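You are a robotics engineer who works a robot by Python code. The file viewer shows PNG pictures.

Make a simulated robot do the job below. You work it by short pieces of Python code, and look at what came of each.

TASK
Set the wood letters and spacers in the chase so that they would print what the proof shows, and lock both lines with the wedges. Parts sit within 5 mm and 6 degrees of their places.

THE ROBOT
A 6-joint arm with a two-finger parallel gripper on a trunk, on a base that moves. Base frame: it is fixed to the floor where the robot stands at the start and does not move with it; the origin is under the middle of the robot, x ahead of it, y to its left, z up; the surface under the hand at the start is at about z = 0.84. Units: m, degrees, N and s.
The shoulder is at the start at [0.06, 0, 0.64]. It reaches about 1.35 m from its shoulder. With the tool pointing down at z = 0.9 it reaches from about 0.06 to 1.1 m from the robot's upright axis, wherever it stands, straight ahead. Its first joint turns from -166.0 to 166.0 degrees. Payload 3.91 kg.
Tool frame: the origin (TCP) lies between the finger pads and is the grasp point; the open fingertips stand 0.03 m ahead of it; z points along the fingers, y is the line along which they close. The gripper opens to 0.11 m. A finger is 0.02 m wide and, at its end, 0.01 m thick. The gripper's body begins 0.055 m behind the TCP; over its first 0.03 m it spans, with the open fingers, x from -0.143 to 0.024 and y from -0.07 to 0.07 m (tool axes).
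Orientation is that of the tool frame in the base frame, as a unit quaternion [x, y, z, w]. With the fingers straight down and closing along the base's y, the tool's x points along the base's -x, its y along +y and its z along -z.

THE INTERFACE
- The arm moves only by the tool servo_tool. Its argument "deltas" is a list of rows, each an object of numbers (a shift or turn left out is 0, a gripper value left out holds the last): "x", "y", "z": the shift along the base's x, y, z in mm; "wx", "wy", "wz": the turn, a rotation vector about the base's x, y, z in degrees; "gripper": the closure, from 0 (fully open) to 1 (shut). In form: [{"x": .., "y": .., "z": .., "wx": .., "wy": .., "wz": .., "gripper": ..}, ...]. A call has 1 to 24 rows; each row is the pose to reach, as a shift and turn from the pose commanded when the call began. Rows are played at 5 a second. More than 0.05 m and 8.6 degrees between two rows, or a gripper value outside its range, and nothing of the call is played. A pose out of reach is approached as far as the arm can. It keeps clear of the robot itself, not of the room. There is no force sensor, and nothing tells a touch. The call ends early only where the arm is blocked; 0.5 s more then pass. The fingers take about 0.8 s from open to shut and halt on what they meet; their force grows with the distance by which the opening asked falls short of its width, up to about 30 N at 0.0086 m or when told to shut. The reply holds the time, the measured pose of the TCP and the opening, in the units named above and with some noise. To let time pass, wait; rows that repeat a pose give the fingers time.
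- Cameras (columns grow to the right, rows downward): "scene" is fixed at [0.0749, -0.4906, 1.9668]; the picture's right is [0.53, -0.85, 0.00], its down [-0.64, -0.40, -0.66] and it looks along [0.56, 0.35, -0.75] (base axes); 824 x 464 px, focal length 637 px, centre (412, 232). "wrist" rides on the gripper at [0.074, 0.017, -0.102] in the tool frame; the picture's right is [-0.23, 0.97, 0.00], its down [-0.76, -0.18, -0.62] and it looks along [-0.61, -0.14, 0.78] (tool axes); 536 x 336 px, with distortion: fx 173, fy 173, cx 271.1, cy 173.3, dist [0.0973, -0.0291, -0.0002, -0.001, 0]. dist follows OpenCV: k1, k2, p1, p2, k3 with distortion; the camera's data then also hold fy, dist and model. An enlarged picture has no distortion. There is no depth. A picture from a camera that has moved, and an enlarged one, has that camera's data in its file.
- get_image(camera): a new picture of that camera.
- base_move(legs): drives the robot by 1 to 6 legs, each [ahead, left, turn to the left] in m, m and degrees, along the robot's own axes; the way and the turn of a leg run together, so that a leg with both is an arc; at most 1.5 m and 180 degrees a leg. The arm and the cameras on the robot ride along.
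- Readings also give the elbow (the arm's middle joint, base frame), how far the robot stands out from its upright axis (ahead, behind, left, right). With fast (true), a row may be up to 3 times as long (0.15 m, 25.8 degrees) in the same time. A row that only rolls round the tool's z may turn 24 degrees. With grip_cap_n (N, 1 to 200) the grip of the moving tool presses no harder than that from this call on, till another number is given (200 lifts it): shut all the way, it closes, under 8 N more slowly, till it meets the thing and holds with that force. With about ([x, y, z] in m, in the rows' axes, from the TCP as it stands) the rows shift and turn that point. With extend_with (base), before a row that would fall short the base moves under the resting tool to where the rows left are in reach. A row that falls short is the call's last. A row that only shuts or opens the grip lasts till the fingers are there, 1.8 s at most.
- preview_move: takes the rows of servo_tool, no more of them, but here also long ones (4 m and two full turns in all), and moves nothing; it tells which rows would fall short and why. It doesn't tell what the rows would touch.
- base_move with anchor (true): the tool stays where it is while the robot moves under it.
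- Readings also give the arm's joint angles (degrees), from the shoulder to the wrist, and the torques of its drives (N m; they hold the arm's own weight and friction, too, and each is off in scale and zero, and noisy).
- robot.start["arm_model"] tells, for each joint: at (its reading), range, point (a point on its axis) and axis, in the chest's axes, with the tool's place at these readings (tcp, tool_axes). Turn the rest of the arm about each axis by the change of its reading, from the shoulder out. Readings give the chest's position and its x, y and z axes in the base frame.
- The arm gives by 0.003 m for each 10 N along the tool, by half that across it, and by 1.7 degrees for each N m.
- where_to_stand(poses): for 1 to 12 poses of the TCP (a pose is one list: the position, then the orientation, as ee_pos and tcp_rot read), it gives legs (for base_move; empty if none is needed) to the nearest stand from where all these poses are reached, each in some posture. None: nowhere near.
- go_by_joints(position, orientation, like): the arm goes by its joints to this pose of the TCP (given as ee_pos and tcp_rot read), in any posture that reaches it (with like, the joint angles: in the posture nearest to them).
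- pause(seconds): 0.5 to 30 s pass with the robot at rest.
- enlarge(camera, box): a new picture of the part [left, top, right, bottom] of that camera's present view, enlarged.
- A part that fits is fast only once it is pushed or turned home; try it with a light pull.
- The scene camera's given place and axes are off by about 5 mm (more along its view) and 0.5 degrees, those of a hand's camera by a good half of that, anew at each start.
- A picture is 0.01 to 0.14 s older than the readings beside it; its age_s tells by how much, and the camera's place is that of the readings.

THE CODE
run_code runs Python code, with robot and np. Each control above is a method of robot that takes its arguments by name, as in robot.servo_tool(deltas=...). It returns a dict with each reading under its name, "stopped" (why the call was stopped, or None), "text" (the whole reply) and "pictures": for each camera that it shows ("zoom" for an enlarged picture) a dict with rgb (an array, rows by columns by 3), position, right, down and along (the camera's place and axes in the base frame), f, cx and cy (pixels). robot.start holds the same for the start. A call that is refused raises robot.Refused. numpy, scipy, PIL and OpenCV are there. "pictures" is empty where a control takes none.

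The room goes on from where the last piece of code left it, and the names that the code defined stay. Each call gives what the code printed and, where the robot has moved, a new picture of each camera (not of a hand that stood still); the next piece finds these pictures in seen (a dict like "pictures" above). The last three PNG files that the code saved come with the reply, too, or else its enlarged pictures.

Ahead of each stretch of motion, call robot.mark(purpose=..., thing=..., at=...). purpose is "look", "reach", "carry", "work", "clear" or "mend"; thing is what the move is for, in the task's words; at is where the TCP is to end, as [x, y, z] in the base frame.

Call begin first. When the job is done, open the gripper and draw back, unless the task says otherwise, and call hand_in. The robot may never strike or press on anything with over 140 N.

Request:
begin()

```text
The code runs in /workdir/runs/start0.
clock: 0.0
ee_pos: [0.5812, -0.1018, 1.1528]
tcp_rot: [0.0, 1.0, 0.0, 0.0]
opening: 0.1099
joint angles: [11.1, -5.1, 0.0, 86.7, 0.0, 98.3, -11.1]
joint torques: [0.47, -14.65, 0.78, -21.04, 0.11, -0.3, -0.16]
elbow: [0.0545, -0.0005, 1.236]
robot x, y, heading: [-0.0029, 0.001, 0.1]
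stands out: [0.727, 0.305, 0.305, 0.305]
chest position: [0.0615, -0.0001, 0.6396]
chest axes: [[1.0, 0.0, -0.0025], [0.0, 1.0, 0.0003], [0.0025, -0.0003, 1.0]]
at 0 s; pictures: scene, wrist
```

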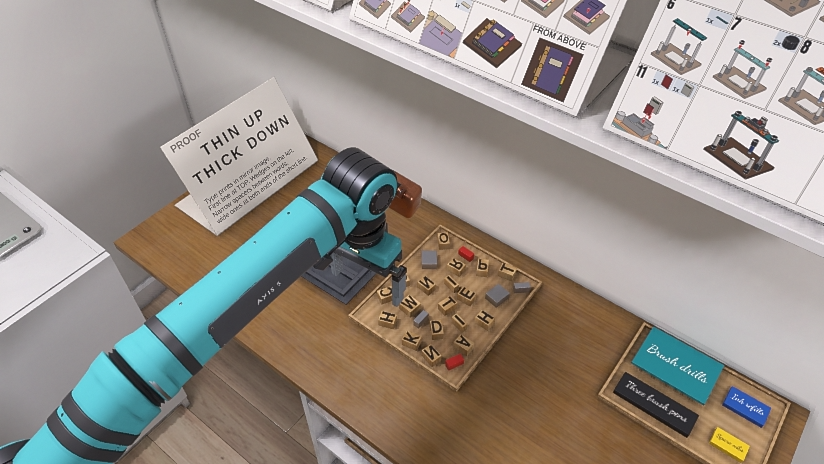

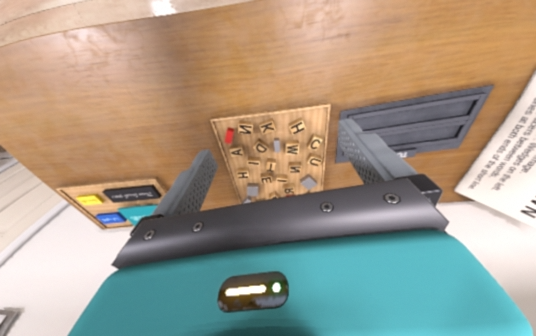

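```python
import json
print(robot.start.keys())
print(robot.start['arm_model'])
for k,v in robot.start['pictures'].items():
    print(k,{a:b for a,b in v.items() if a!='rgb'})
r=robot.enlarge(camera='scene',box=[150,70,330,240])
r=robot.enlarge(camera='scene',box=[340,220,550,395])
r=robot.enlarge(camera='wrist',box=[320,70,510,180])
print({a:b for a,b in r['pictures']['zoom'].items() if a!='rgb'}, r['pictures']['zoom']['rgb'].shape)
```

```text
dict_keys(['stopped', 'text', 'clock', 'ee_pos', 'tcp_rot', 'opening', 'joint angles', 'joint torques', 'elbow', 'robot x, y, heading', 'stands out', 'chest position', 'chest axes', 'pictures', 'arm_model'])
{'at': [11.1, -5.05, 0.0, 86.66, 0.01, 98.29, -11.1], 'range': [[-164.0, 164.0], [-84.0, 118.0], [0.0, 0.0], [2.0, 147.0], [-164.0, 164.0], [-115.0, 115.0], [-172.0, 172.0]], 'point': [[-0.0012, 0.0001, -0.1493], [-0.0016, 0.0002, 0.0007], [-0.0174, 0.0033, 0.1778], [-0.0091, 0.0016, 0.5952], [0.154, -0.0305, 0.6669], [0.5151, -0.1013, 0.7222], [0.5154, -0.1013, 0.6522]], 'axis': [[0.0025, -0.0003, -1.0], [0.1925, 0.9813, 0.0002], [0.0, 0.0, 0.0], [0.1925, 0.9813, 0.0002], [0.9704, -0.1904, 0.1485], [0.1925, 0.9813, 0.0004], [0.0043, -0.0004, -1.0]], 'slides': [False, False, False, False, False, False, False], 'tcp': [0.516, -0.1014, 0.5172], 'tool_axes': [[-1.0, 0.0, -0.0043], [0.0, 1.0, -0.0004], [0.0043, -0.0004, -1.0]]}
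scene {'position': array([ 0.0749, -0.4906,  1.9668]), 'right': array([ 0.5272, -0.8497,  0.    ]), 'down': array([-0.6393, -0.3967, -0.6587]), 'along': array([ 0.5598,  0.3473, -0.7524]), 'f': 637.4, 'cx': 412.0, 'cy': 232.0, 'age_s': 0.049}
wrist {'position': array([ 0.5093, -0.085 ,  1.2554]), 'right': array([ 2.265e-01,  9.740e-01, -6.000e-04]), 'down': array([ 0.7622, -0.1769,  0.6227]), 'along': array([ 0.6064, -0.1415, -0.7825]), 'f': 173.0, 'cx': 271.1, 'cy': 173.3, 'fy': 173.0, 'dist': array([ 0.0973, -0.0291, -0.0002, -0.001 ,  0.    ]), 'model': 'radial', 'age_s': 0.023}
{'position': array([ 0.5093, -0.085 ,  1.2554]), 'right': array([ 2.265e-01,  9.740e-01, -6.000e-04]), 'down': array([ 0.7622, -0.1769,  0.6227]), 'along': array([ 0.6064, -0.1415, -0.7825]), 'f': 530.5, 'cx': -145.3, 'cy': 308.6, 'age_s': 0.023} (332, 536, 3)
at 0 s; pictures: 002_zoom.png, 003_zoom.png, 004_zoom.png
```

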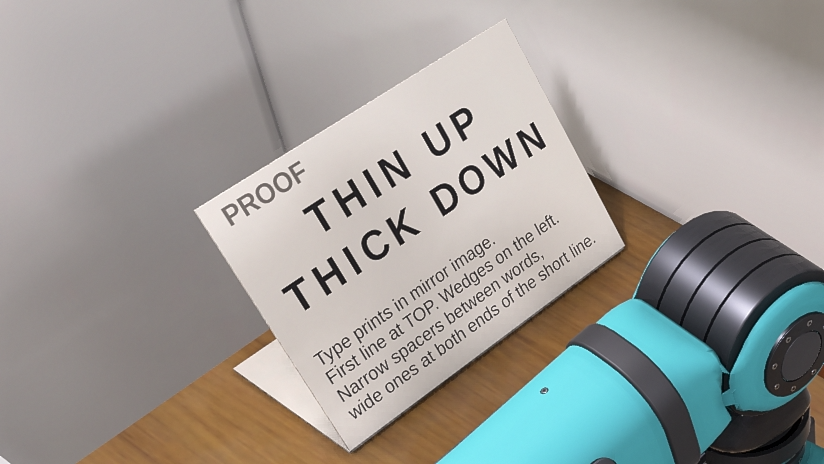

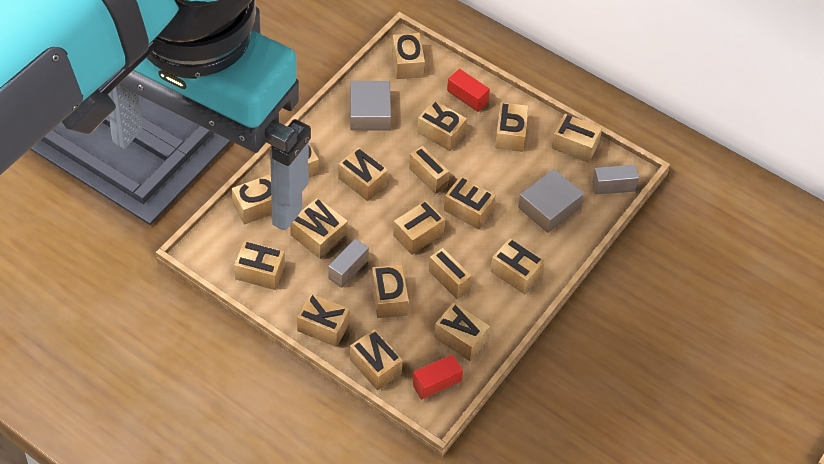

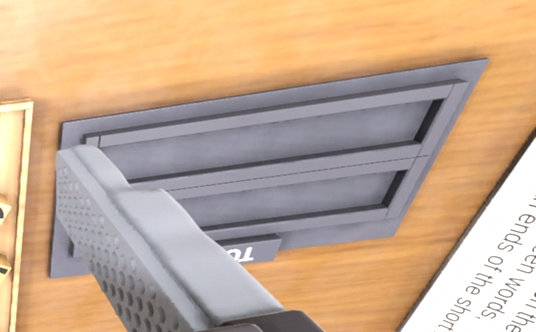

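```python
from PIL import Image
import cv2
Z={}
for n,b in dict(a=[385,218,495,280],b=[440,250,550,312],c=[345,265,455,327],d=[400,285,510,347],e=[365,320,475,392],f=[280,235,390,310]).items():
    r=robot.enlarge(camera='scene',box=b)
    Z[n]=r['pictures']['zoom']
    print(n,Z[n]['rgb'].shape,Z[n]['f'],Z[n]['cx'],Z[n]['cy'])
for n in 'abc': Image.fromarray(Z[n]['rgb']).save(f'z_{n}.png')
```

```text
a (464, 824, 3) 4770.3 202.5 104.8
b (464, 824, 3) 4770.3 -209.2 -134.7
c (464, 824, 3) 4770.3 501.8 -247.0
d (464, 824, 3) 4770.3 90.2 -396.6
e (464, 824, 3) 4107.8 360.4 -567.1
f (464, 824, 3) 3943.5 888.4 -18.6
at 0 s; pictures: z_a.png, z_b.png, z_c.png
```

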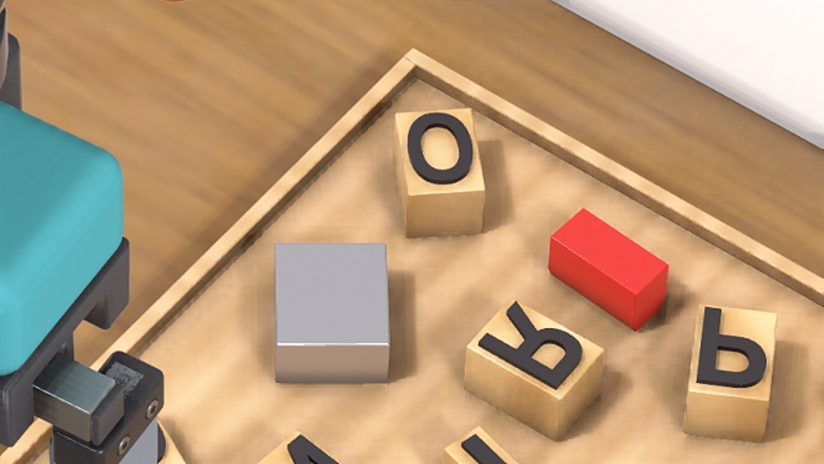

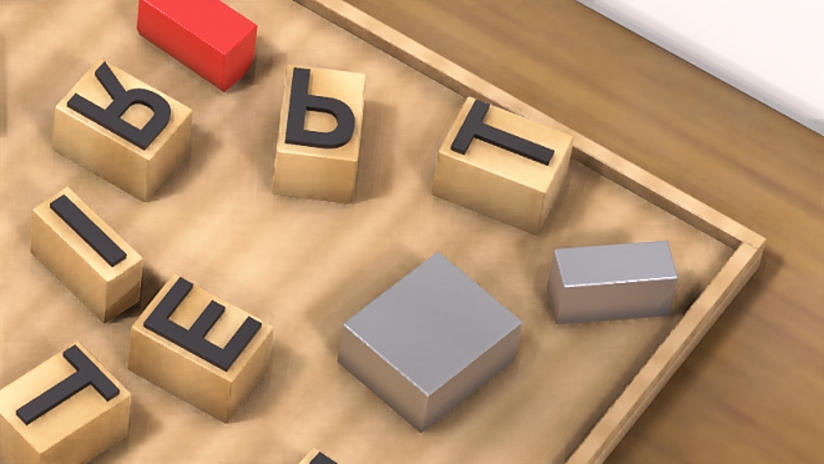

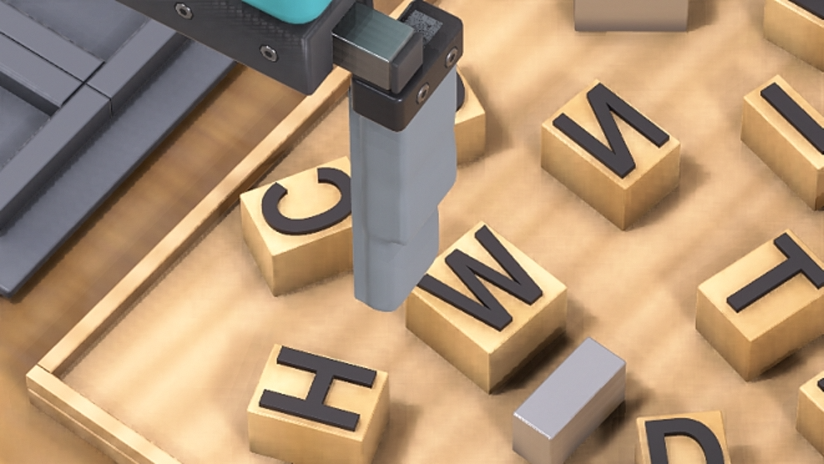

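```python
for n in 'def': Image.fromarray(Z[n]['rgb']).save(f'z_{n}.png')
```

```text
at 0 s; pictures: z_d.png, z_e.png, z_f.png
```

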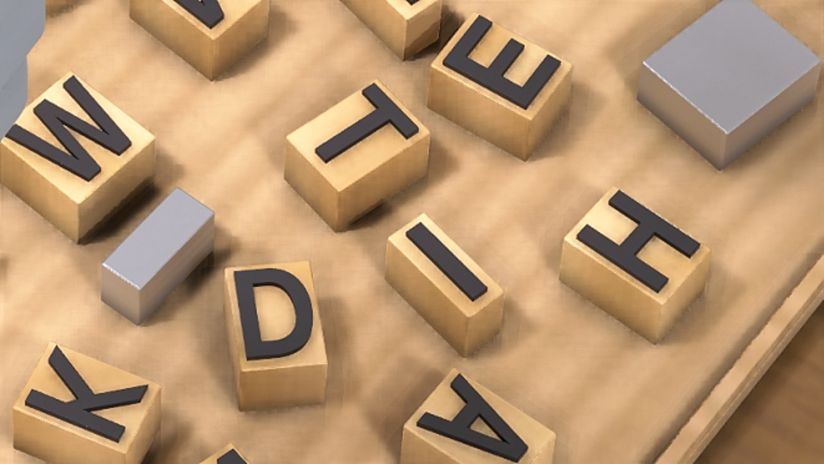

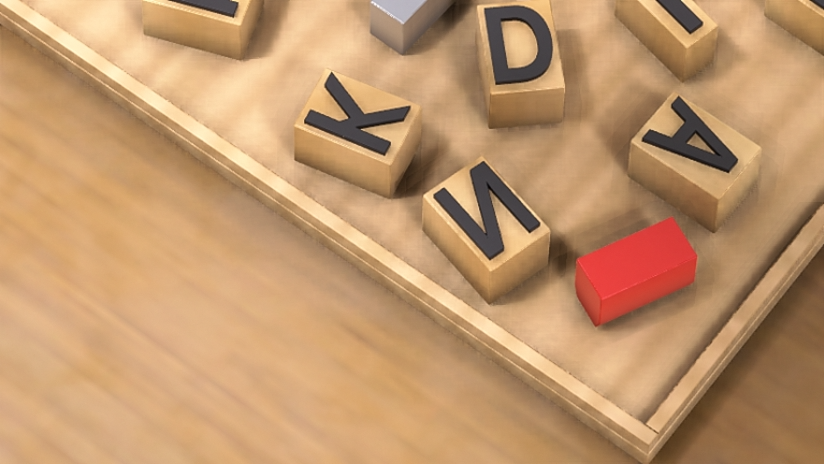

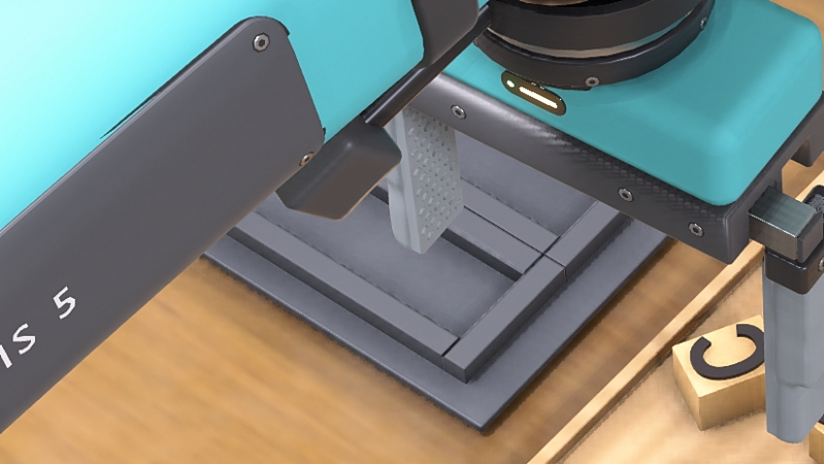

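```python
from scipy.spatial.transform import Rotation as Rot
def ray(c,u,v):
    if c.get('dist') is not None:
        K=np.array([[c['f'],0,c['cx']],[0,c.get('fy',c['f']),c['cy']],[0,0,1]])
        x,y=cv2.undistortPointsIter(np.array([[[u,v]]],float),K,np.array(c['dist']),None,None,(3,100,1e-9))[0,0]
    else:
        x,y=(u-c['cx'])/c['f'],(v-c['cy'])/c['f']
    d=x*np.array(c['right'])+y*np.array(c['down'])+np.array(c['along'])
    return np.array(c['position']),d/np.linalg.norm(d)
def onz(c,u,v,z):
    p,d=ray(c,u,v); return p+d*(z-p[2])/d[2]
def proj(c,P):
    P=np.asarray(P,float)-np.array(c['position'])
    x=P@np.array(c['right']);y=P@np.array(c['down']);z=P@np.array(c['along'])
    x=x/z;y=y/z
    if c.get('dist') is not None:
        k1,k2,p1,p2,k3=c['dist'];r2=x*x+y*y;s=1+k1*r2+k2*r2**2+k3*r2**3
        x,y=x*s+2*p1*x*y+p2*(r2+2*x*x),y*s+p1*(r2+2*y*y)+2*p2*x*y
    return np.stack([x*c['f']+c['cx'],y*c.get('fy',c['f'])+c['cy']],-1)
def ortho(cs,z,xr,yr,res=0.0004):
    # up = +x, left=+y
    xs=np.arange(xr[1],xr[0],-res);ys=np.arange(yr[1],yr[0],-res)
    X,Y=np.meshgrid(xs,ys,indexing='ij');P=np.stack([X,Y,np.full_like(X,z)],-1)
    out=np.zeros(X.shape+(3,),np.uint8)
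    for c in cs:
        uv=proj(c,P).astype(np.float32);h,w=c['rgb'].shape[:2]
        m=(uv[...,0]>=1)&(uv[...,0]<w-2)&(uv[...,1]>=1)&(uv[...,1]<h-2)
        im=cv2.remap(np.ascontiguousarray(c['rgb']),uv[...,0],uv[...,1],cv2.INTER_CUBIC)
        out[m]=im[m]
    return out
def tri(obs):
    A=np.zeros((3,3));b=np.zeros(3)
    for c,u,v in obs:
        p,d=ray(c,u,v);M=np.eye(3)-np.outer(d,d);A+=M;b+=M@p
    P=np.linalg.solve(A,b)
    return P,[np.round(proj(c,P)-[u,v],1) for c,u,v in obs]
S0=robot.start['pictures']['scene'];W0=robot.start['pictures']['wrist']
for uv in [(441,225),(543,281),(457,392),(349,317)]: print(onz(S0,*uv,0.85))
for uv in [(211,119),(330,104)]: print('w',onz(W0,*uv,0.85))
for uv in [(340,110),(494,85),(459,148),(335,163)]: print('w ch',onz(W0,*uv,0.845))
im=ortho([S0]+[Z[k] for k in 'fabcde'],0.868,(0.53,0.90),(-0.30,0.10),0.0004)
Image.fromarray(im).save('o1.png')
r=robot.enlarge(camera='wrist',box=[200,95,340,205]);ZW=r['pictures']['zoom'];Image.fromarray(ZW['rgb']).save('zw.png')
r=robot.enlarge(camera='scene',box=[290,130,450,280]);Image.fromarray(r['pictures']['zoom']['rgb']).save('zs.png')
```

```text
[ 0.96035808 -0.02150238  0.85      ]
[ 0.93576297 -0.2928795   0.85      ]
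[ 0.60612635 -0.26214988  0.85      ]
[0.63638157 0.01232378 0.85      ]
w [ 0.63201298 -0.25925204  0.85      ]
w [0.66074635 0.01456841 0.85      ]
w ch [0.68172023 0.03776654 0.845     ]
w ch [0.70617127 0.33643858 0.845     ]
w ch [0.85564401 0.32809397 0.845     ]
w ch [0.83201445 0.0274552  0.845     ]
at 0 s; pictures: o1.png, zw.png, zs.png
```

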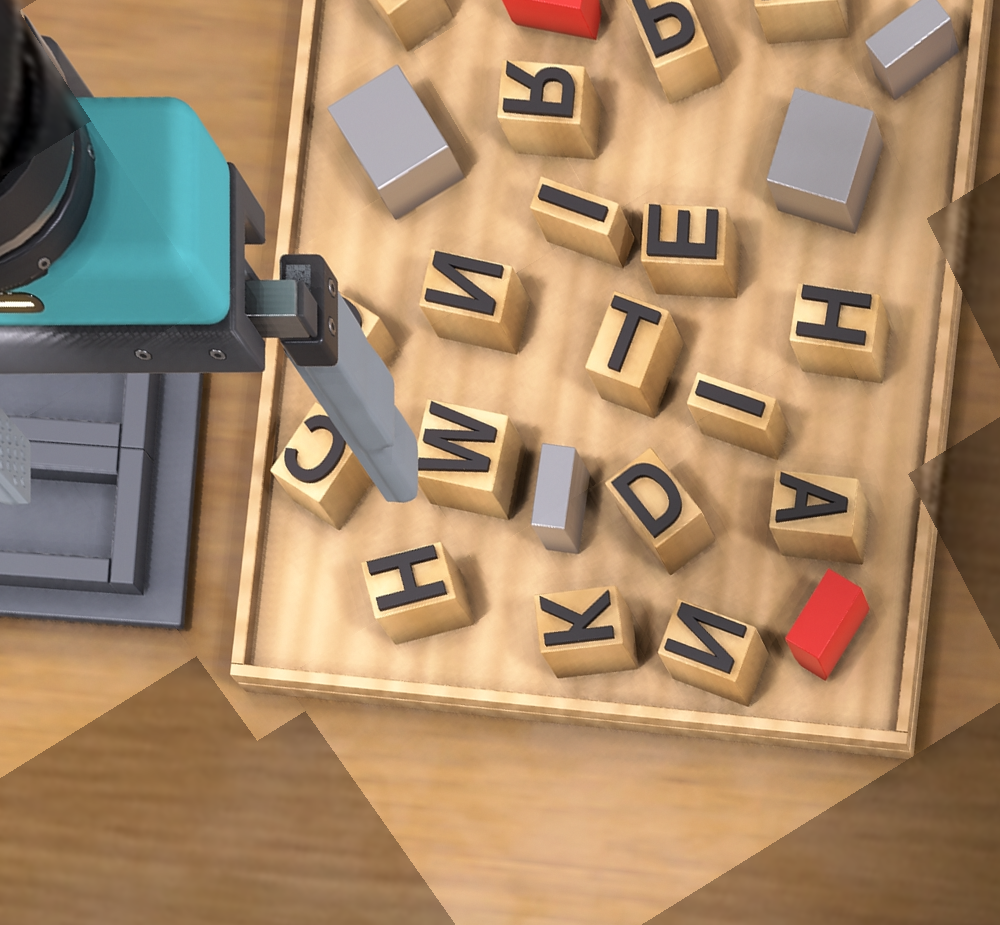

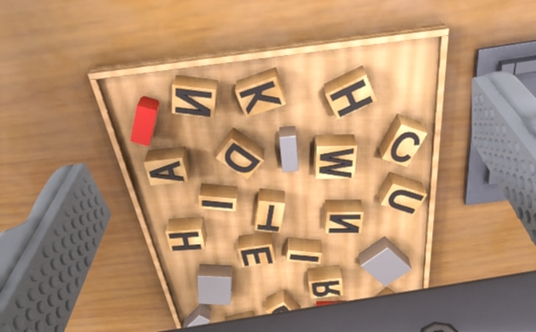

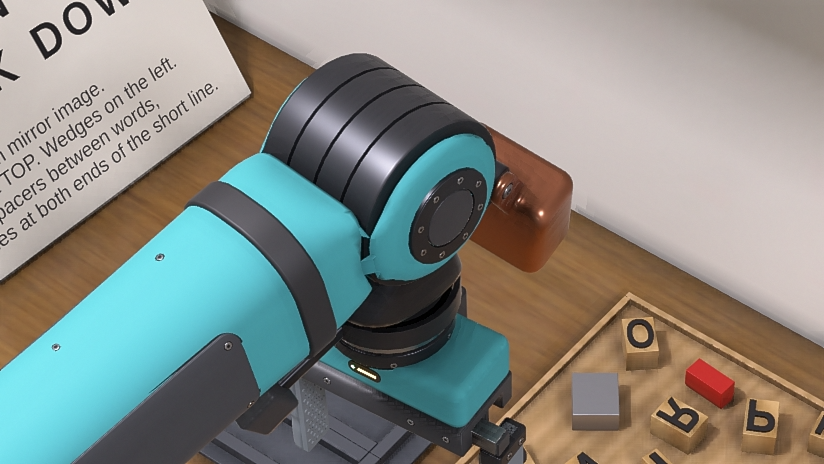

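```python
print(tri([(Z['e'],648,438),(ZW,88,73)]))
print(tri([(Z['c'],27,374),(ZW,449,28)]))
# narrow spacer top face centre
print(tri([(Z['d'],157,241),(ZW,289,153)]))
print(tri([(Z['a'],332,293),(ZW,384,262)]))
print(tri([(Z['b'],432,325),(ZW,214,290)]))
print('H',tri([(Z['d'],637,240),(ZW,186,241)]))
print('I',tri([(Z['d'],446,261),(ZW,218,204)]))
print('H',tri([(Z['c'],320,388),(ZW,351,98)]))
print('N',tri([(Z['e'],487,209),(ZW,193,102)]))
r=robot.enlarge(camera='wrist',box=[325,95,405,175]);ZW2=r['pictures']['zoom'];Image.fromarray(ZW2['rgb']).save('zw2.png')
r=robot.enlarge(camera='wrist',box=[410,75,510,165]);ZW3=r['pictures']['zoom'];Image.fromarray(ZW3['rgb']).save('zw3.png')
r=robot.enlarge(camera='scene',box=[380,0,824,260]);Image.fromarray(r['pictures']['zoom']['rgb']).save('zs.png')
```

```text
(array([ 0.62348454, -0.25863213,  0.84853052]), [array([ 20.3, -22.9]), array([ -0.6, -12. ])])
(array([0.66824647, 0.0301955 , 0.8100741 ]), [array([ 27.5, -14.1]), array([  5.2, -10.9])])
(array([ 0.71630624, -0.11994581,  0.868039  ]), [array([ 17.4, -32.8]), array([ -2.1, -12.2])])
(array([ 0.84080751, -0.05957399,  0.88922873]), [array([ -0.6, -19.4]), array([-3.7, -5. ])])
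(array([ 0.84750454, -0.22585451,  0.87496276]), [array([  5.1, -33.5]), array([-4.2, -8.7])])
H (array([ 0.78192872, -0.23178917,  0.87404634]), [array([ 10.6, -34.3]), array([ -3.5, -10. ])])
I (array([ 0.74923216, -0.19102699,  0.87303474]), [array([ 13.4, -34. ]), array([ -3.1, -11. ])])
H (array([ 0.68244686, -0.06188752,  0.86419414]), [array([ 22.7, -27.9]), array([  0.3, -13.1])])
N (array([ 0.6575153 , -0.18206686,  0.86527974]), [array([ 19.8, -25.2]), array([ -0.7, -12.9])])
at 0 s; pictures: zw2.png, zw3.png, zs.png
```

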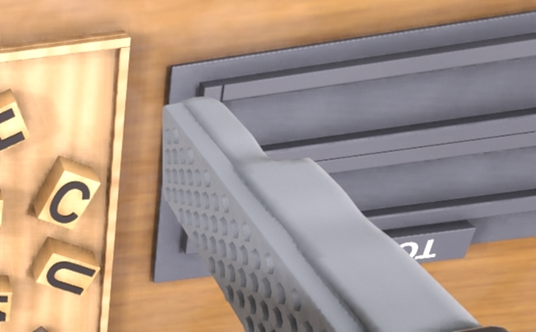

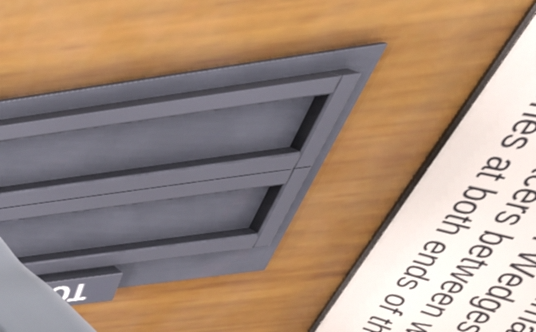

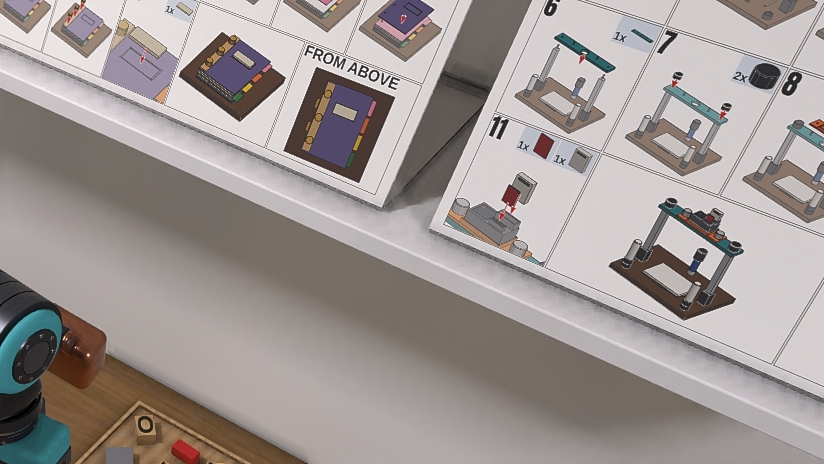

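```python
for uv in [(423,198),(560,275),(640,318),(808,410),(115,243),(300,385),(213,235),(318,160),(176,205)]: print(uv,onz(S0,*uv,0.84).round(3))
def onx(c,u,v,x):
    p,d=ray(c,u,v); return p+d*(x-p[0])/d[0]
for uv in [(380+445*444/824,75*444/824+5),(612,45),(640,55)]:
    print(uv,onx(S0,*uv,1.0).round(3))
for uv in [(300,22),(580,135),(824,240)]:
    print([onz(S0,*uv,z).round(3) for z in (1.2,1.3,1.4)])
r=robot.enlarge(camera='wrist',box=[150,135,230,215]);ZF1=r['pictures']['zoom'];Image.fromarray(ZF1['rgb']).save('f1.png')
r=robot.enlarge(camera='wrist',box=[0,180,200,336]);Image.fromarray(r['pictures']['zoom']['rgb']).save('f2.png')
r=robot.enlarge(camera='scene',box=[540,10,700,130]);Image.fromarray(r['pictures']['zoom']['rgb']).save('f3.png')
p=np.array(robot.start['ee_pos']);R=Rot.from_quat(robot.start['tcp_rot']).as_matrix()
for s in (1,-1):
    for x in (-0.01,0.01):
        for t in (0,0.01):
            P=p+R@np.array([x,s*(0.055+t),0.03]); print(s,x,t,proj(Z['c'],P).round(0),proj(Z['f'],P).round(0),proj(ZF1,P).round(0),proj(ZW2,P).round(0))
```

```text
(423, 198) [1.022 0.065 0.84 ]
(560, 275) [ 0.979 -0.316  0.84 ]
(640, 318) [ 0.962 -0.504  0.84 ]
(808, 410) [ 0.928 -0.841  0.84 ]
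(115, 243) [0.522 0.596 0.84 ]
(300, 385) [0.463 0.006 0.84 ]
(213, 235) [0.66 0.42 0.84]
(318, 160) [0.996 0.369 0.84 ]
(176, 205) [0.684 0.565 0.84 ]
(619.7815533980582, 45.4126213592233) [ 1.    -0.303  1.403]
(612, 45) [ 1.    -0.291  1.4  ]
(640, 55) [ 1.    -0.337  1.398]
[array([1.046, 0.408, 1.2  ]), array([0.919, 0.291, 1.3  ]), array([0.792, 0.174, 1.4  ])]
[array([ 1.011, -0.275,  1.2  ]), array([ 0.889, -0.303,  1.3  ]), array([ 0.767, -0.331,  1.4  ])]
[array([ 0.975, -0.699,  1.2  ]), array([ 0.857, -0.672,  1.3  ]), array([ 0.74 , -0.645,  1.4  ])]
1 -0.01 0 [ 38. -27.] [505. 164.] [870.  27.] [161. 191.]
1 -0.01 0.01 [  2. -45.] [475. 149.] [921.  17.] [212. 181.]
1 0.01 0 [-14.  33.] [462. 213.] [871. -66.] [161.  96.]
1 0.01 0.01 [-51.  14.] [432. 197.] [926. -78.] [217.  84.]
-1 -0.01 0 [449. 182.] [845. 336.] [370. 126.] [-348.  291.]
-1 -0.01 0.01 [488. 201.] [877. 352.] [329. 134.] [-389.  299.]
-1 0.01 0 [400. 246.] [804. 389.] [330.  50.] [-388.  214.]
-1 0.01 0.01 [439. 266.] [837. 405.] [286.  60.] [-432.  224.]
at 0 s; pictures: f1.png, f2.png, f3.png
```

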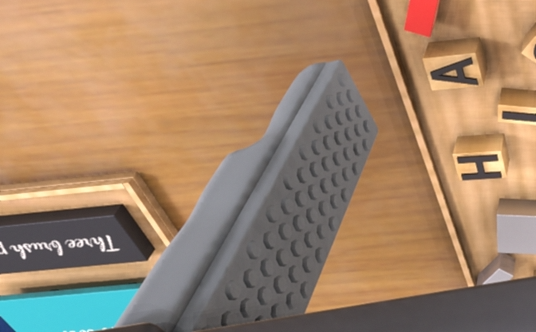

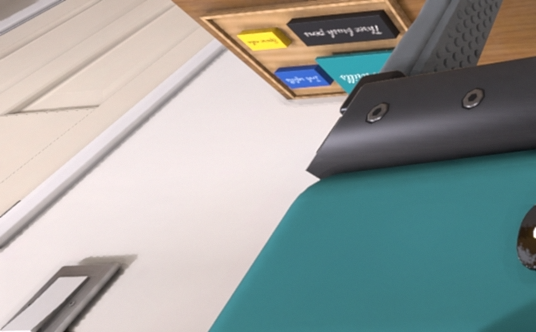

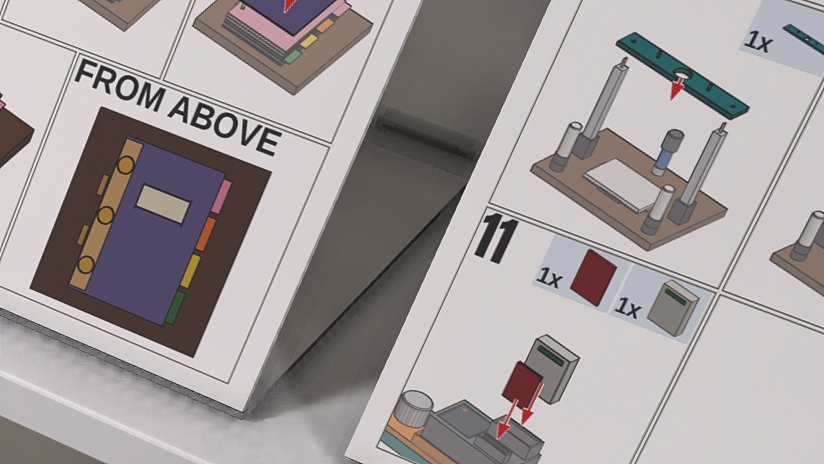

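```python
im=ortho([S0]+[Z[k] for k in 'fcdeab'],0.868,(0.59,1.03),(-0.32,0.06),0.0004)
Image.fromarray(im).save('o1.png')
rs=[robot.get_image(camera='wrist') for i in range(6)]
print(rs[0].keys())
for r in rs: print(r.get('ee_pos'),r.get('tcp_rot'),r.get('opening'),r['pictures']['wrist']['position'],r['pictures']['wrist']['along'])
r=robot.enlarge(camera='scene',box=[452,243,482,266]);Image.fromarray(r['pictures']['zoom']['rgb']).save('w1.png');ZWG1=r['pictures']['zoom']
r=robot.enlarge(camera='scene',box=[440,350,470,373]);Image.fromarray(r['pictures']['zoom']['rgb']).save('w2.png');ZWG2=r['pictures']['zoom']
```

```text
dict_keys(['stopped', 'text', 'taken', 'pictures'])
None None None [ 0.5093 -0.085   1.2554] [ 0.6064 -0.1415 -0.7825]
None None None [ 0.5093 -0.085   1.2554] [ 0.6064 -0.1415 -0.7825]
None None None [ 0.5093 -0.085   1.2554] [ 0.6064 -0.1415 -0.7825]
None None None [ 0.5093 -0.085   1.2554] [ 0.6064 -0.1415 -0.7825]
None None None [ 0.5093 -0.085   1.2554] [ 0.6064 -0.1415 -0.7825]
None None None [ 0.5093 -0.085   1.2554] [ 0.6064 -0.1415 -0.7825]
at 0 s; pictures: o1.png, w1.png, w2.png
```

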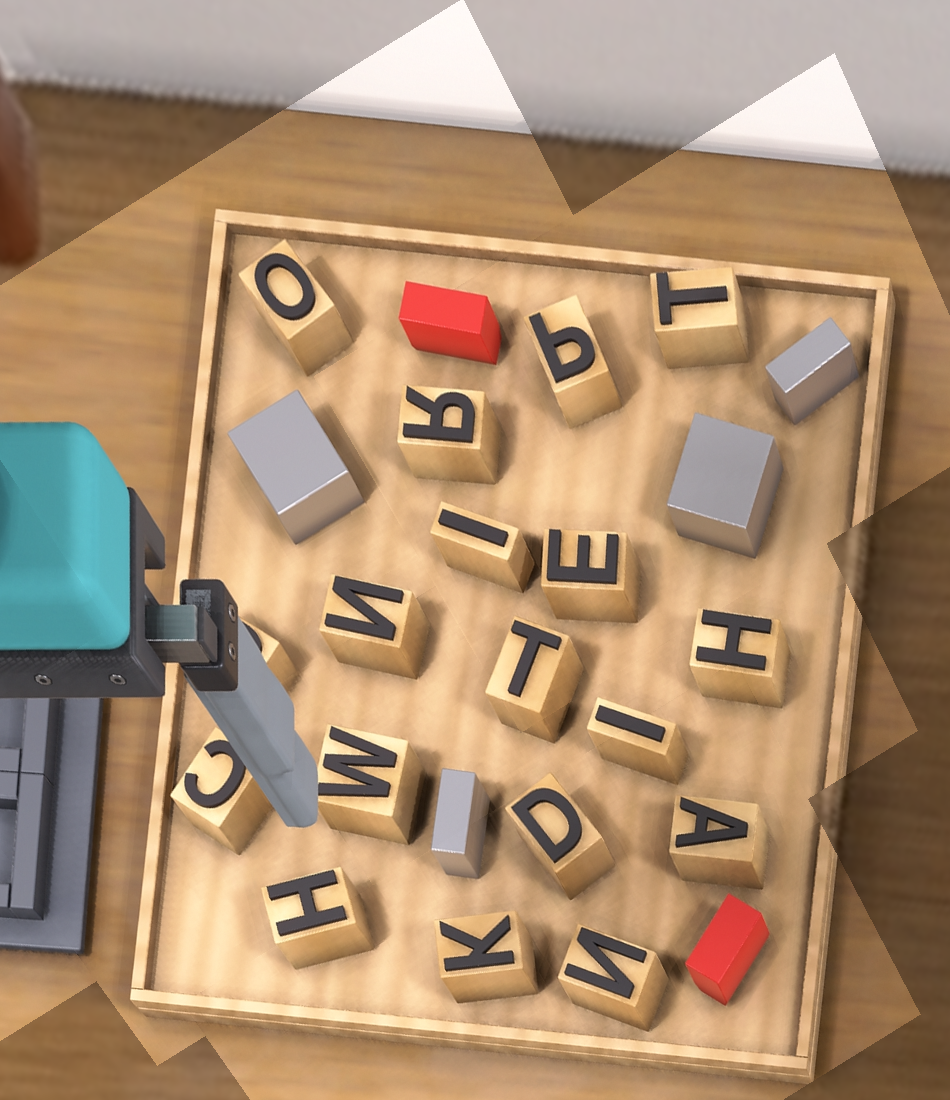

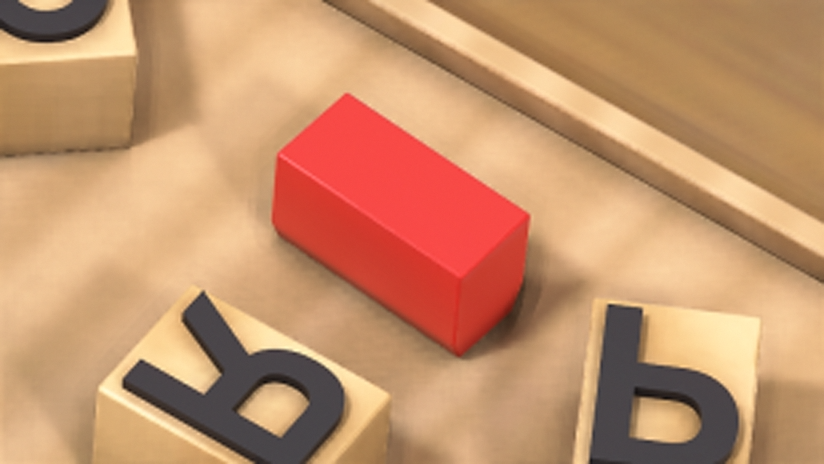

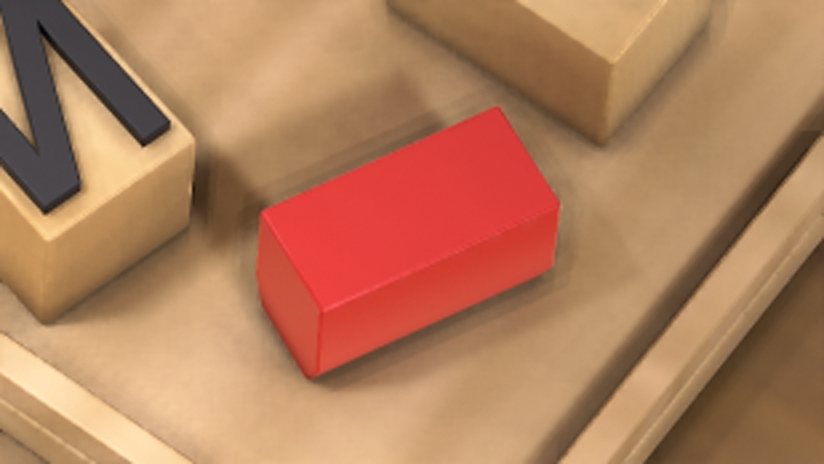

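```python
r=robot.enlarge(camera='scene',box=[0,200,400,464]);ZL=r['pictures']['zoom'];Image.fromarray(ZL['rgb']).save('l.png')
r=robot.enlarge(camera='scene',box=[150,70,330,240]);ZP=r['pictures']['zoom']
A=onz(ZP,350,451,0.84);B=onz(ZP,626,247,0.84);print(A,B,np.linalg.norm(A-B))
e=(B-A)/np.linalg.norm(B-A)
for P0,uv in ((A,(194,210)),(B,(505,19))):
    p,d=ray(ZP,*uv);t=(P0-p)@e/(d@e);print(p+t*d)
print(onz(S0,188,403,0.0),onz(S0,185,400,0.05),onz(S0,108,252,0.8),onz(S0,108,252,0.7))
print(onz(S0,300,390,0.8),onz(S0,320,463,0.5))
```

```text
[0.66460672 0.41126804 0.84      ] [0.99511986 0.36732086 0.84      ] 0.3334220895573763
[0.68033865 0.52958302 1.04575773]
[1.01099083 0.4866815  1.04479287]
[0.50465877 0.65140599 0.        ] [0.4962278  0.63824308 0.05      ] [0.5100325  0.62645021 0.8       ] [0.54732531 0.72218643 0.7       ]
[0.46824994 0.01689238 0.8       ] [ 0.44787119 -0.00788015  0.5       ]
at 0 s; pictures: l.png
```

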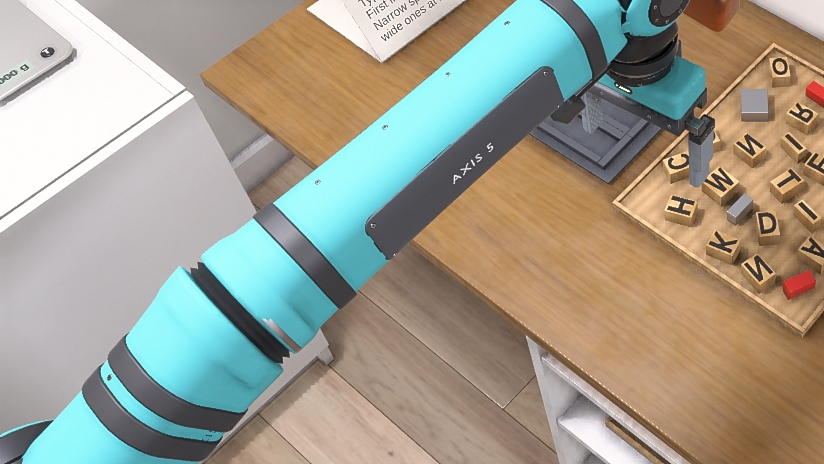

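```python
LOG=[]
def keep(r,tag=''):
    d={k:r[k] for k in r if k not in('text',)};d['tag']=tag;LOG.append(d)
    print(tag,'stopped',r['stopped'],'pos',r['ee_pos'],'q',r['tcp_rot'],'open',r['opening'],'j',r['joint angles'],'t',r['clock'])
    return r
robot.mark(purpose='reach',thing='wide spacer',at=[0.641,0.118,1.153])
r=keep(robot.base_move(legs=[[0.06,0.22,0]]),'base')
print(r['text'])
```

```text
base stopped None pos [0.6409, 0.1179, 1.1532] q [0.0, 1.0, 0.0, -0.001] open 0.1099 j [11.1, -5.1, 0.0, 86.7, 0.0, 98.3, -11.1] t 1.8
clock: 1.8
ee_pos: [0.6409, 0.1179, 1.1532]
tcp_rot: [0.0, 1.0, 0.0, -0.001]
opening: 0.1099
joint angles: [11.1, -5.1, 0.0, 86.7, 0.0, 98.3, -11.1]
joint torques: [-0.38, -14.32, 0.89, -21.0, 0.22, -0.39, -0.18]
elbow: [0.1123, 0.2234, 1.2353]
robot x, y, heading: [0.0602, 0.2205, 0.0]
stands out: [0.726, 0.305, 0.305, 0.305]
chest position: [0.1217, 0.2205, 0.6392]
chest axes: [[1.0, -0.0002, -0.0024], [0.0002, 1.0, 0.0006], [0.0024, -0.0006, 1.0]]
at 2 s; pictures: scene, wrist
```

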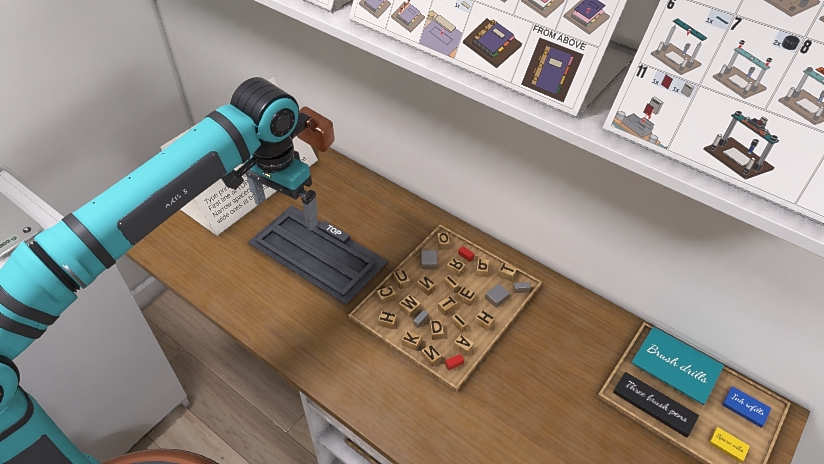

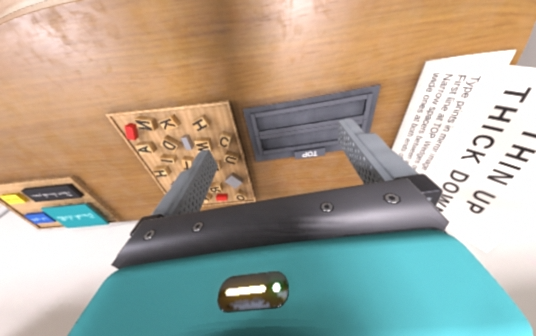

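```python
def zoom(cam,box): 
    return robot.enlarge(camera=cam,box=[float(x) for x in box])['pictures']['zoom']
def save(c,n): Image.fromarray(c['rgb'] if isinstance(c,dict) else c).save(n)
def tiles(cam,box,tw=None):
    # sharp 6x tiles that cover the box
    W,H=(824,464) if cam=='scene' else (536,336)
    tw=tw or W/6.0; th=tw*H/W
    nx=max(1,int(np.ceil((box[2]-box[0]-4)/(tw-4))));ny=max(1,int(np.ceil((box[3]-box[1]-4)/(th-4))))
    xs=np.linspace(box[0],box[2]-tw,nx) if nx>1 else [(box[0]+box[2]-tw)/2]
    ys=np.linspace(box[1],box[3]-th,ny) if ny>1 else [(box[1]+box[3]-th)/2]
    return [zoom(cam,[max(0,x),max(0,y),min(W,x+tw),min(H,y+th)]) for y in ys for x in xs]
V1=dict(r=LOG[-1],wrist=seen['wrist'])
V1['wt']=tiles('wrist',[100,80,390,210])
SC1=tiles('scene',[240,200,395,310]);ST1=tiles('scene',[345,220,548,395])
SG1=zoom('scene',[220,155,357,232])
im=ortho([seen['scene']]+SC1,0.855,(0.64,0.88),(0.0,0.36),0.0003);save(im,'a.png')
im=ortho([seen['wrist']]+V1['wt'],0.855,(0.64,0.88),(0.0,0.36),0.0003);save(im,'b.png')
save(SG1,'c.png')
```

```text
at 2 s; pictures: a.png, b.png, c.png
```

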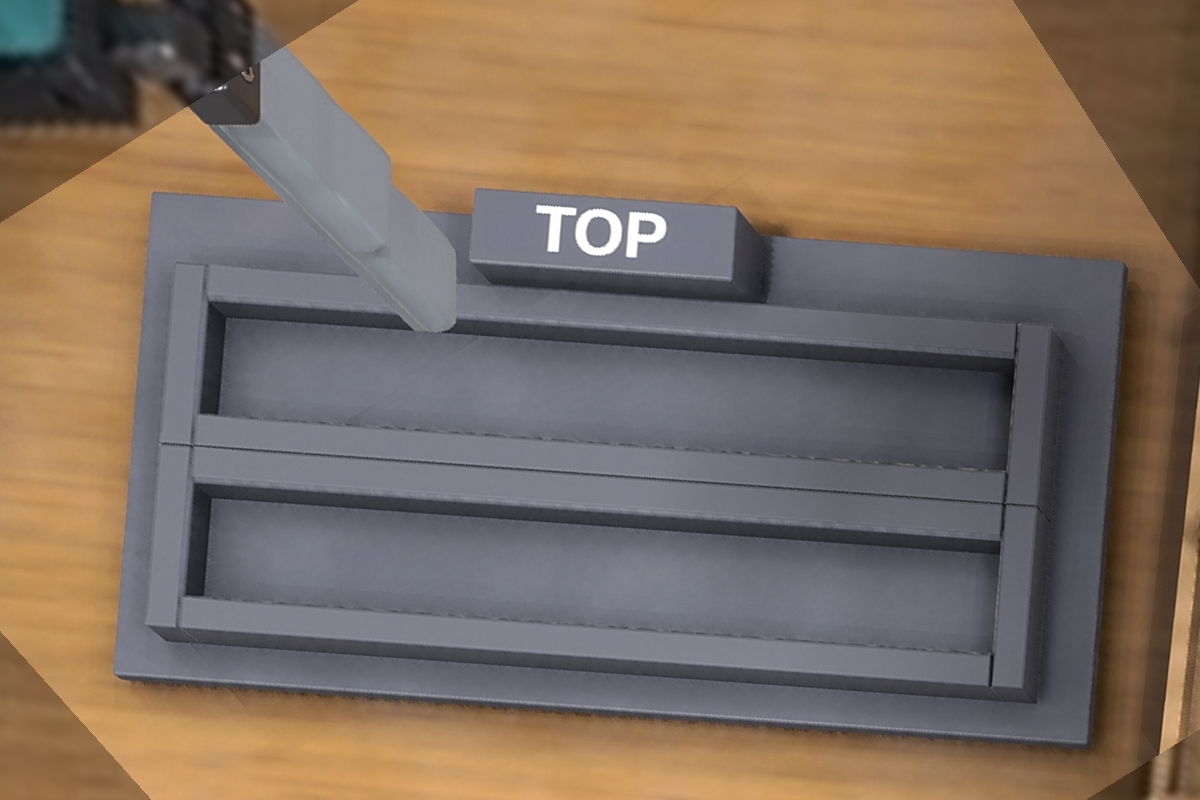

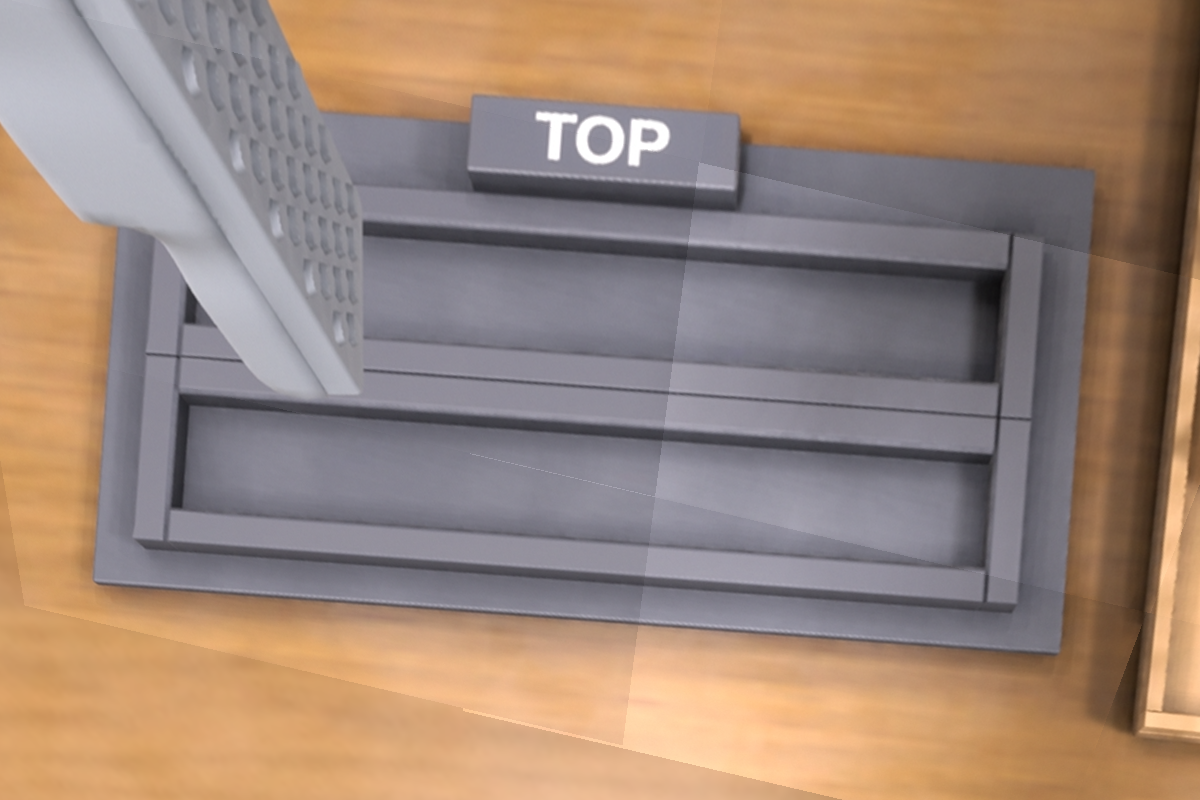

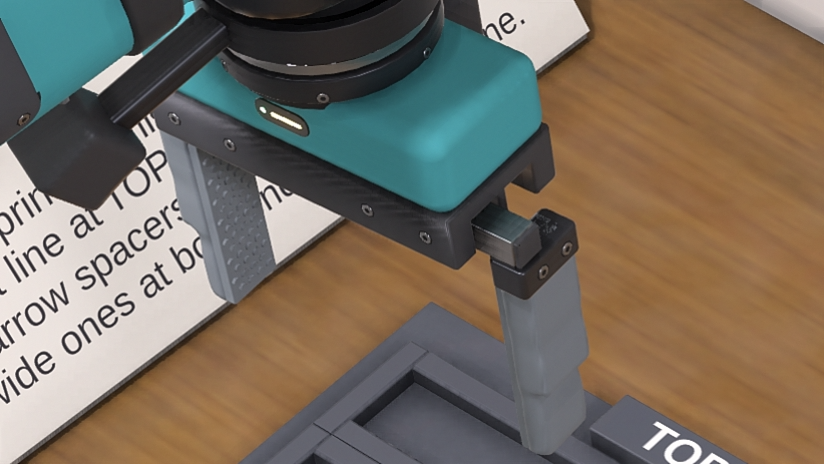

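```python
def camR(c): return np.array([c['right'],c['down'],c['along']]).T
for rr,c in ((robot.start,W0),(LOG[-1],V1['wrist']),(LOG[-1],LOG[-1]['pictures']['wrist']),(LOG[-1],V1['wt'][0])):
    R=Rot.from_quat(rr['tcp_rot']).as_matrix();p=np.array(rr['ee_pos'])
    print(c['position'],(R.T@(c['position']-p)).round(4),(R.T@camR(c)).T.round(4).tolist(),c['age_s'])
print(robot.get_image(camera='wrist')['text'])
print(robot.preview_move(deltas=[dict(x=100,y=-80,z=-130,wz=15),dict(x=215,y=-170,z=-200,wz=32)])['text'])
```

```text
Traceback (most recent call last):
  File "code11", line 3, in <module>
    for rr,c in ((robot.start,W0),(LOG[-1],V1['wrist']),(LOG[-1],LOG[-1]['pictures']['wrist']),(LOG[-1],V1['wt'][0])):
                                                                 ~~~~~~~~~~~~~~~~~~~^^^^^^^^^
KeyError: 'wrist'
at 2 s; pictures: none, as the robot has not moved
```

```python
print(LOG[-1]['pictures'].keys())
for rr,c in ((robot.start,W0),(LOG[-1],V1['wrist']),(LOG[-1],V1['wt'][0])):
    R=Rot.from_quat(rr['tcp_rot']).as_matrix();p=np.array(rr['ee_pos'])
    print(c['position'],(R.T@(c['position']-p)).round(4),(R.T@camR(c)).T.round(4).tolist(),c['age_s'])
print(robot.get_image(camera='wrist')['text'])
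print(robot.preview_move(deltas=[dict(x=100,y=-80,z=-130,wz=15),dict(x=215,y=-170,z=-200,wz=32)])['text'])
```

```text
dict_keys([])
[ 0.5093 -0.085   1.2554] [ 0.0719  0.0168 -0.1026] [[-0.2265, 0.974, 0.0006], [-0.7622, -0.1769, -0.6227], [-0.6064, -0.1415, 0.7825]] 0.023
[0.5684 0.1346 1.2552] [ 0.0727  0.0167 -0.1019] [[-0.2275, 0.9738, -0.0015], [-0.7603, -0.1785, -0.6247], [-0.6086, -0.141, 0.7809]] 0.035
[0.5684 0.1346 1.2552] [ 0.0727  0.0167 -0.1019] [[-0.2275, 0.9738, -0.0015], [-0.7603, -0.1785, -0.6247], [-0.6086, -0.141, 0.7809]] 0.035
taken
every row is in reach
at 2 s; pictures: scene, wrist
```

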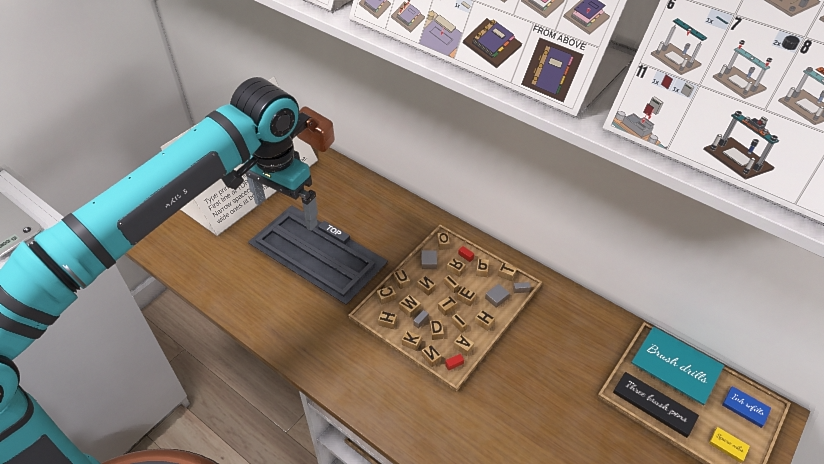

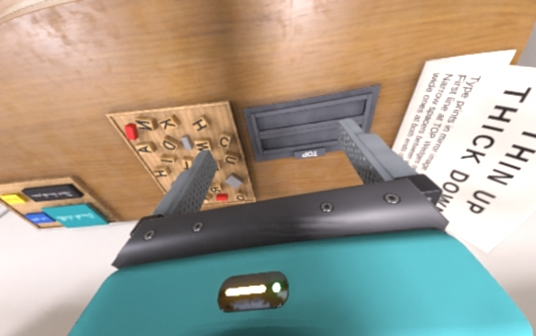

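```python
from scipy.interpolate import PchipInterpolator
R0=np.diag([-1.,1,-1])
def Rz(a): return Rot.from_euler('z',a,degrees=True).as_matrix()
def toolR(psi,tilt=0.):
    # tilt: about the closing axis; positive leans the top toward the brown bracket side
    return Rz(psi)@Rot.from_euler('y',tilt,degrees=True).as_matrix()@R0
CMD=np.array([0.6410,0.1180,1.1530,0.,0.,0.110])  # x y z psi tilt opening
def rows_for(states):
    Rc=toolR(CMD[3],CMD[4]);rows=[]
    for s in states:
        w=Rot.from_matrix(toolR(s[3],s[4])@Rc.T).as_rotvec(degrees=True);d=(s[:3]-CMD[:3])*1000
        rows.append(dict(x=float(d[0]),y=float(d[1]),z=float(d[2]),wx=float(w[0]),wy=float(w[1]),wz=float(w[2]),gripper=float(np.clip(1-s[5]/0.11,0,1))))
    return rows
def plan(wps,vmax=0.042,wmax=8.0,ease=2.0):
    W=np.array([CMD]+[np.array(w,float) for w in wps])
    seg=np.maximum(np.linalg.norm(np.diff(W[:,:3],axis=0),axis=1)/vmax,np.linalg.norm(np.diff(W[:,3:5],axis=0),axis=1)/wmax)
    seg=np.maximum(seg,0.3)
    t=np.r_[0,np.cumsum(seg)]
    f=PchipInterpolator(t,W,axis=0) if len(W)>2 else (lambda q:np.array([np.interp(q,t,W[:,i]) for i in range(6)]).T)
    q=np.linspace(0,t[-1],2000);D=f(q)
    ds=np.maximum(np.linalg.norm(np.diff(D[:,:3],axis=0),axis=1)/vmax,np.linalg.norm(np.diff(D[:,3:5],axis=0),axis=1)/wmax)+1e-9
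    s=np.r_[0,np.cumsum(ds)];L=s[-1]
    n=int(np.ceil(L+ease));k=np.arange(1,n+1)
    v=np.minimum(1,np.minimum(k/(ease+1.0),(n+1-k)/(ease+1.0))) 
    while v.sum()<L:
        n+=1;k=np.arange(1,n+1);v=np.minimum(1,np.minimum(k/(ease+1.0),(n+1-k)/(ease+1.0)))
    c=np.cumsum(v)/v.sum()*L
    st=f(np.interp(c,s,q));st[-1]=W[-1]
    return st
def play(st,tag='',**kw):
    global CMD
    st=np.array(st,float)
    nch=int(np.ceil(len(st)/24))
    for ch in np.array_split(st,nch):
        r=robot.servo_tool(deltas=rows_for(ch),**kw)
        CMD=ch[-1].copy()
        d={k:r[k] for k in r if k!='pictures'};d['tag']=tag;d['cmd']=CMD.copy();LOG.append(d)
        if r['stopped']: 
            print('STOPPED',r['text']);raise RuntimeError('stopped')
    Rm=Rot.from_quat(r['tcp_rot']).as_matrix()
    e=Rot.from_matrix(Rm@toolR(CMD[3],CMD[4]).T).as_rotvec(degrees=True)
    print(tag,'pos',r['ee_pos'],'err mm',((np.array(r['ee_pos'])-CMD[:3])*1000).round(1),'deg',e.round(2),'open',r['opening'],'j7',r['joint angles'][-1],'t',r['clock'])
    return r
def go(wps,tag='',vmax=0.042,wmax=8.0,ease=2.0,**kw): return play(plan(wps,vmax,wmax,ease),tag,**kw)
robot.mark(purpose='reach',thing='wide spacer',at=[0.86,-0.052,0.885])
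r=go([[0.76,0.03,1.02,16,0,0.075]],'mid')
def view(wbox=None,sbox=None):
    v=dict(r=LOG[-1],cmd=CMD.copy(),wrist=robot.get_image(camera='wrist')['pictures']['wrist'])
    v['wt']=tiles('wrist',wbox) if wbox is not None else []
    if sbox is not None:
        v['scene']=robot.get_image(camera='scene')['pictures']['scene'];v['st']=tiles('scene',sbox)
    return v
def gbox(w=137,h=77,dz=0.02):
    u,v=proj(S0,CMD[:3]+[0,0,dz]);return [u-w/2,v-h/2,u+w/2,v+h/2]
V2=view([60,20,460,210],gbox(dz=0.04))
save(V2['st'][0],'c.png')
```

```text
mid pos [0.7602, 0.0301, 1.0213] err mm [0.2 0.1 1.3] deg [-0.03  0.23 -0.02] open 0.0754 j7 -32.7 t 4.6
at 5 s; pictures: scene, wrist, c.png
```

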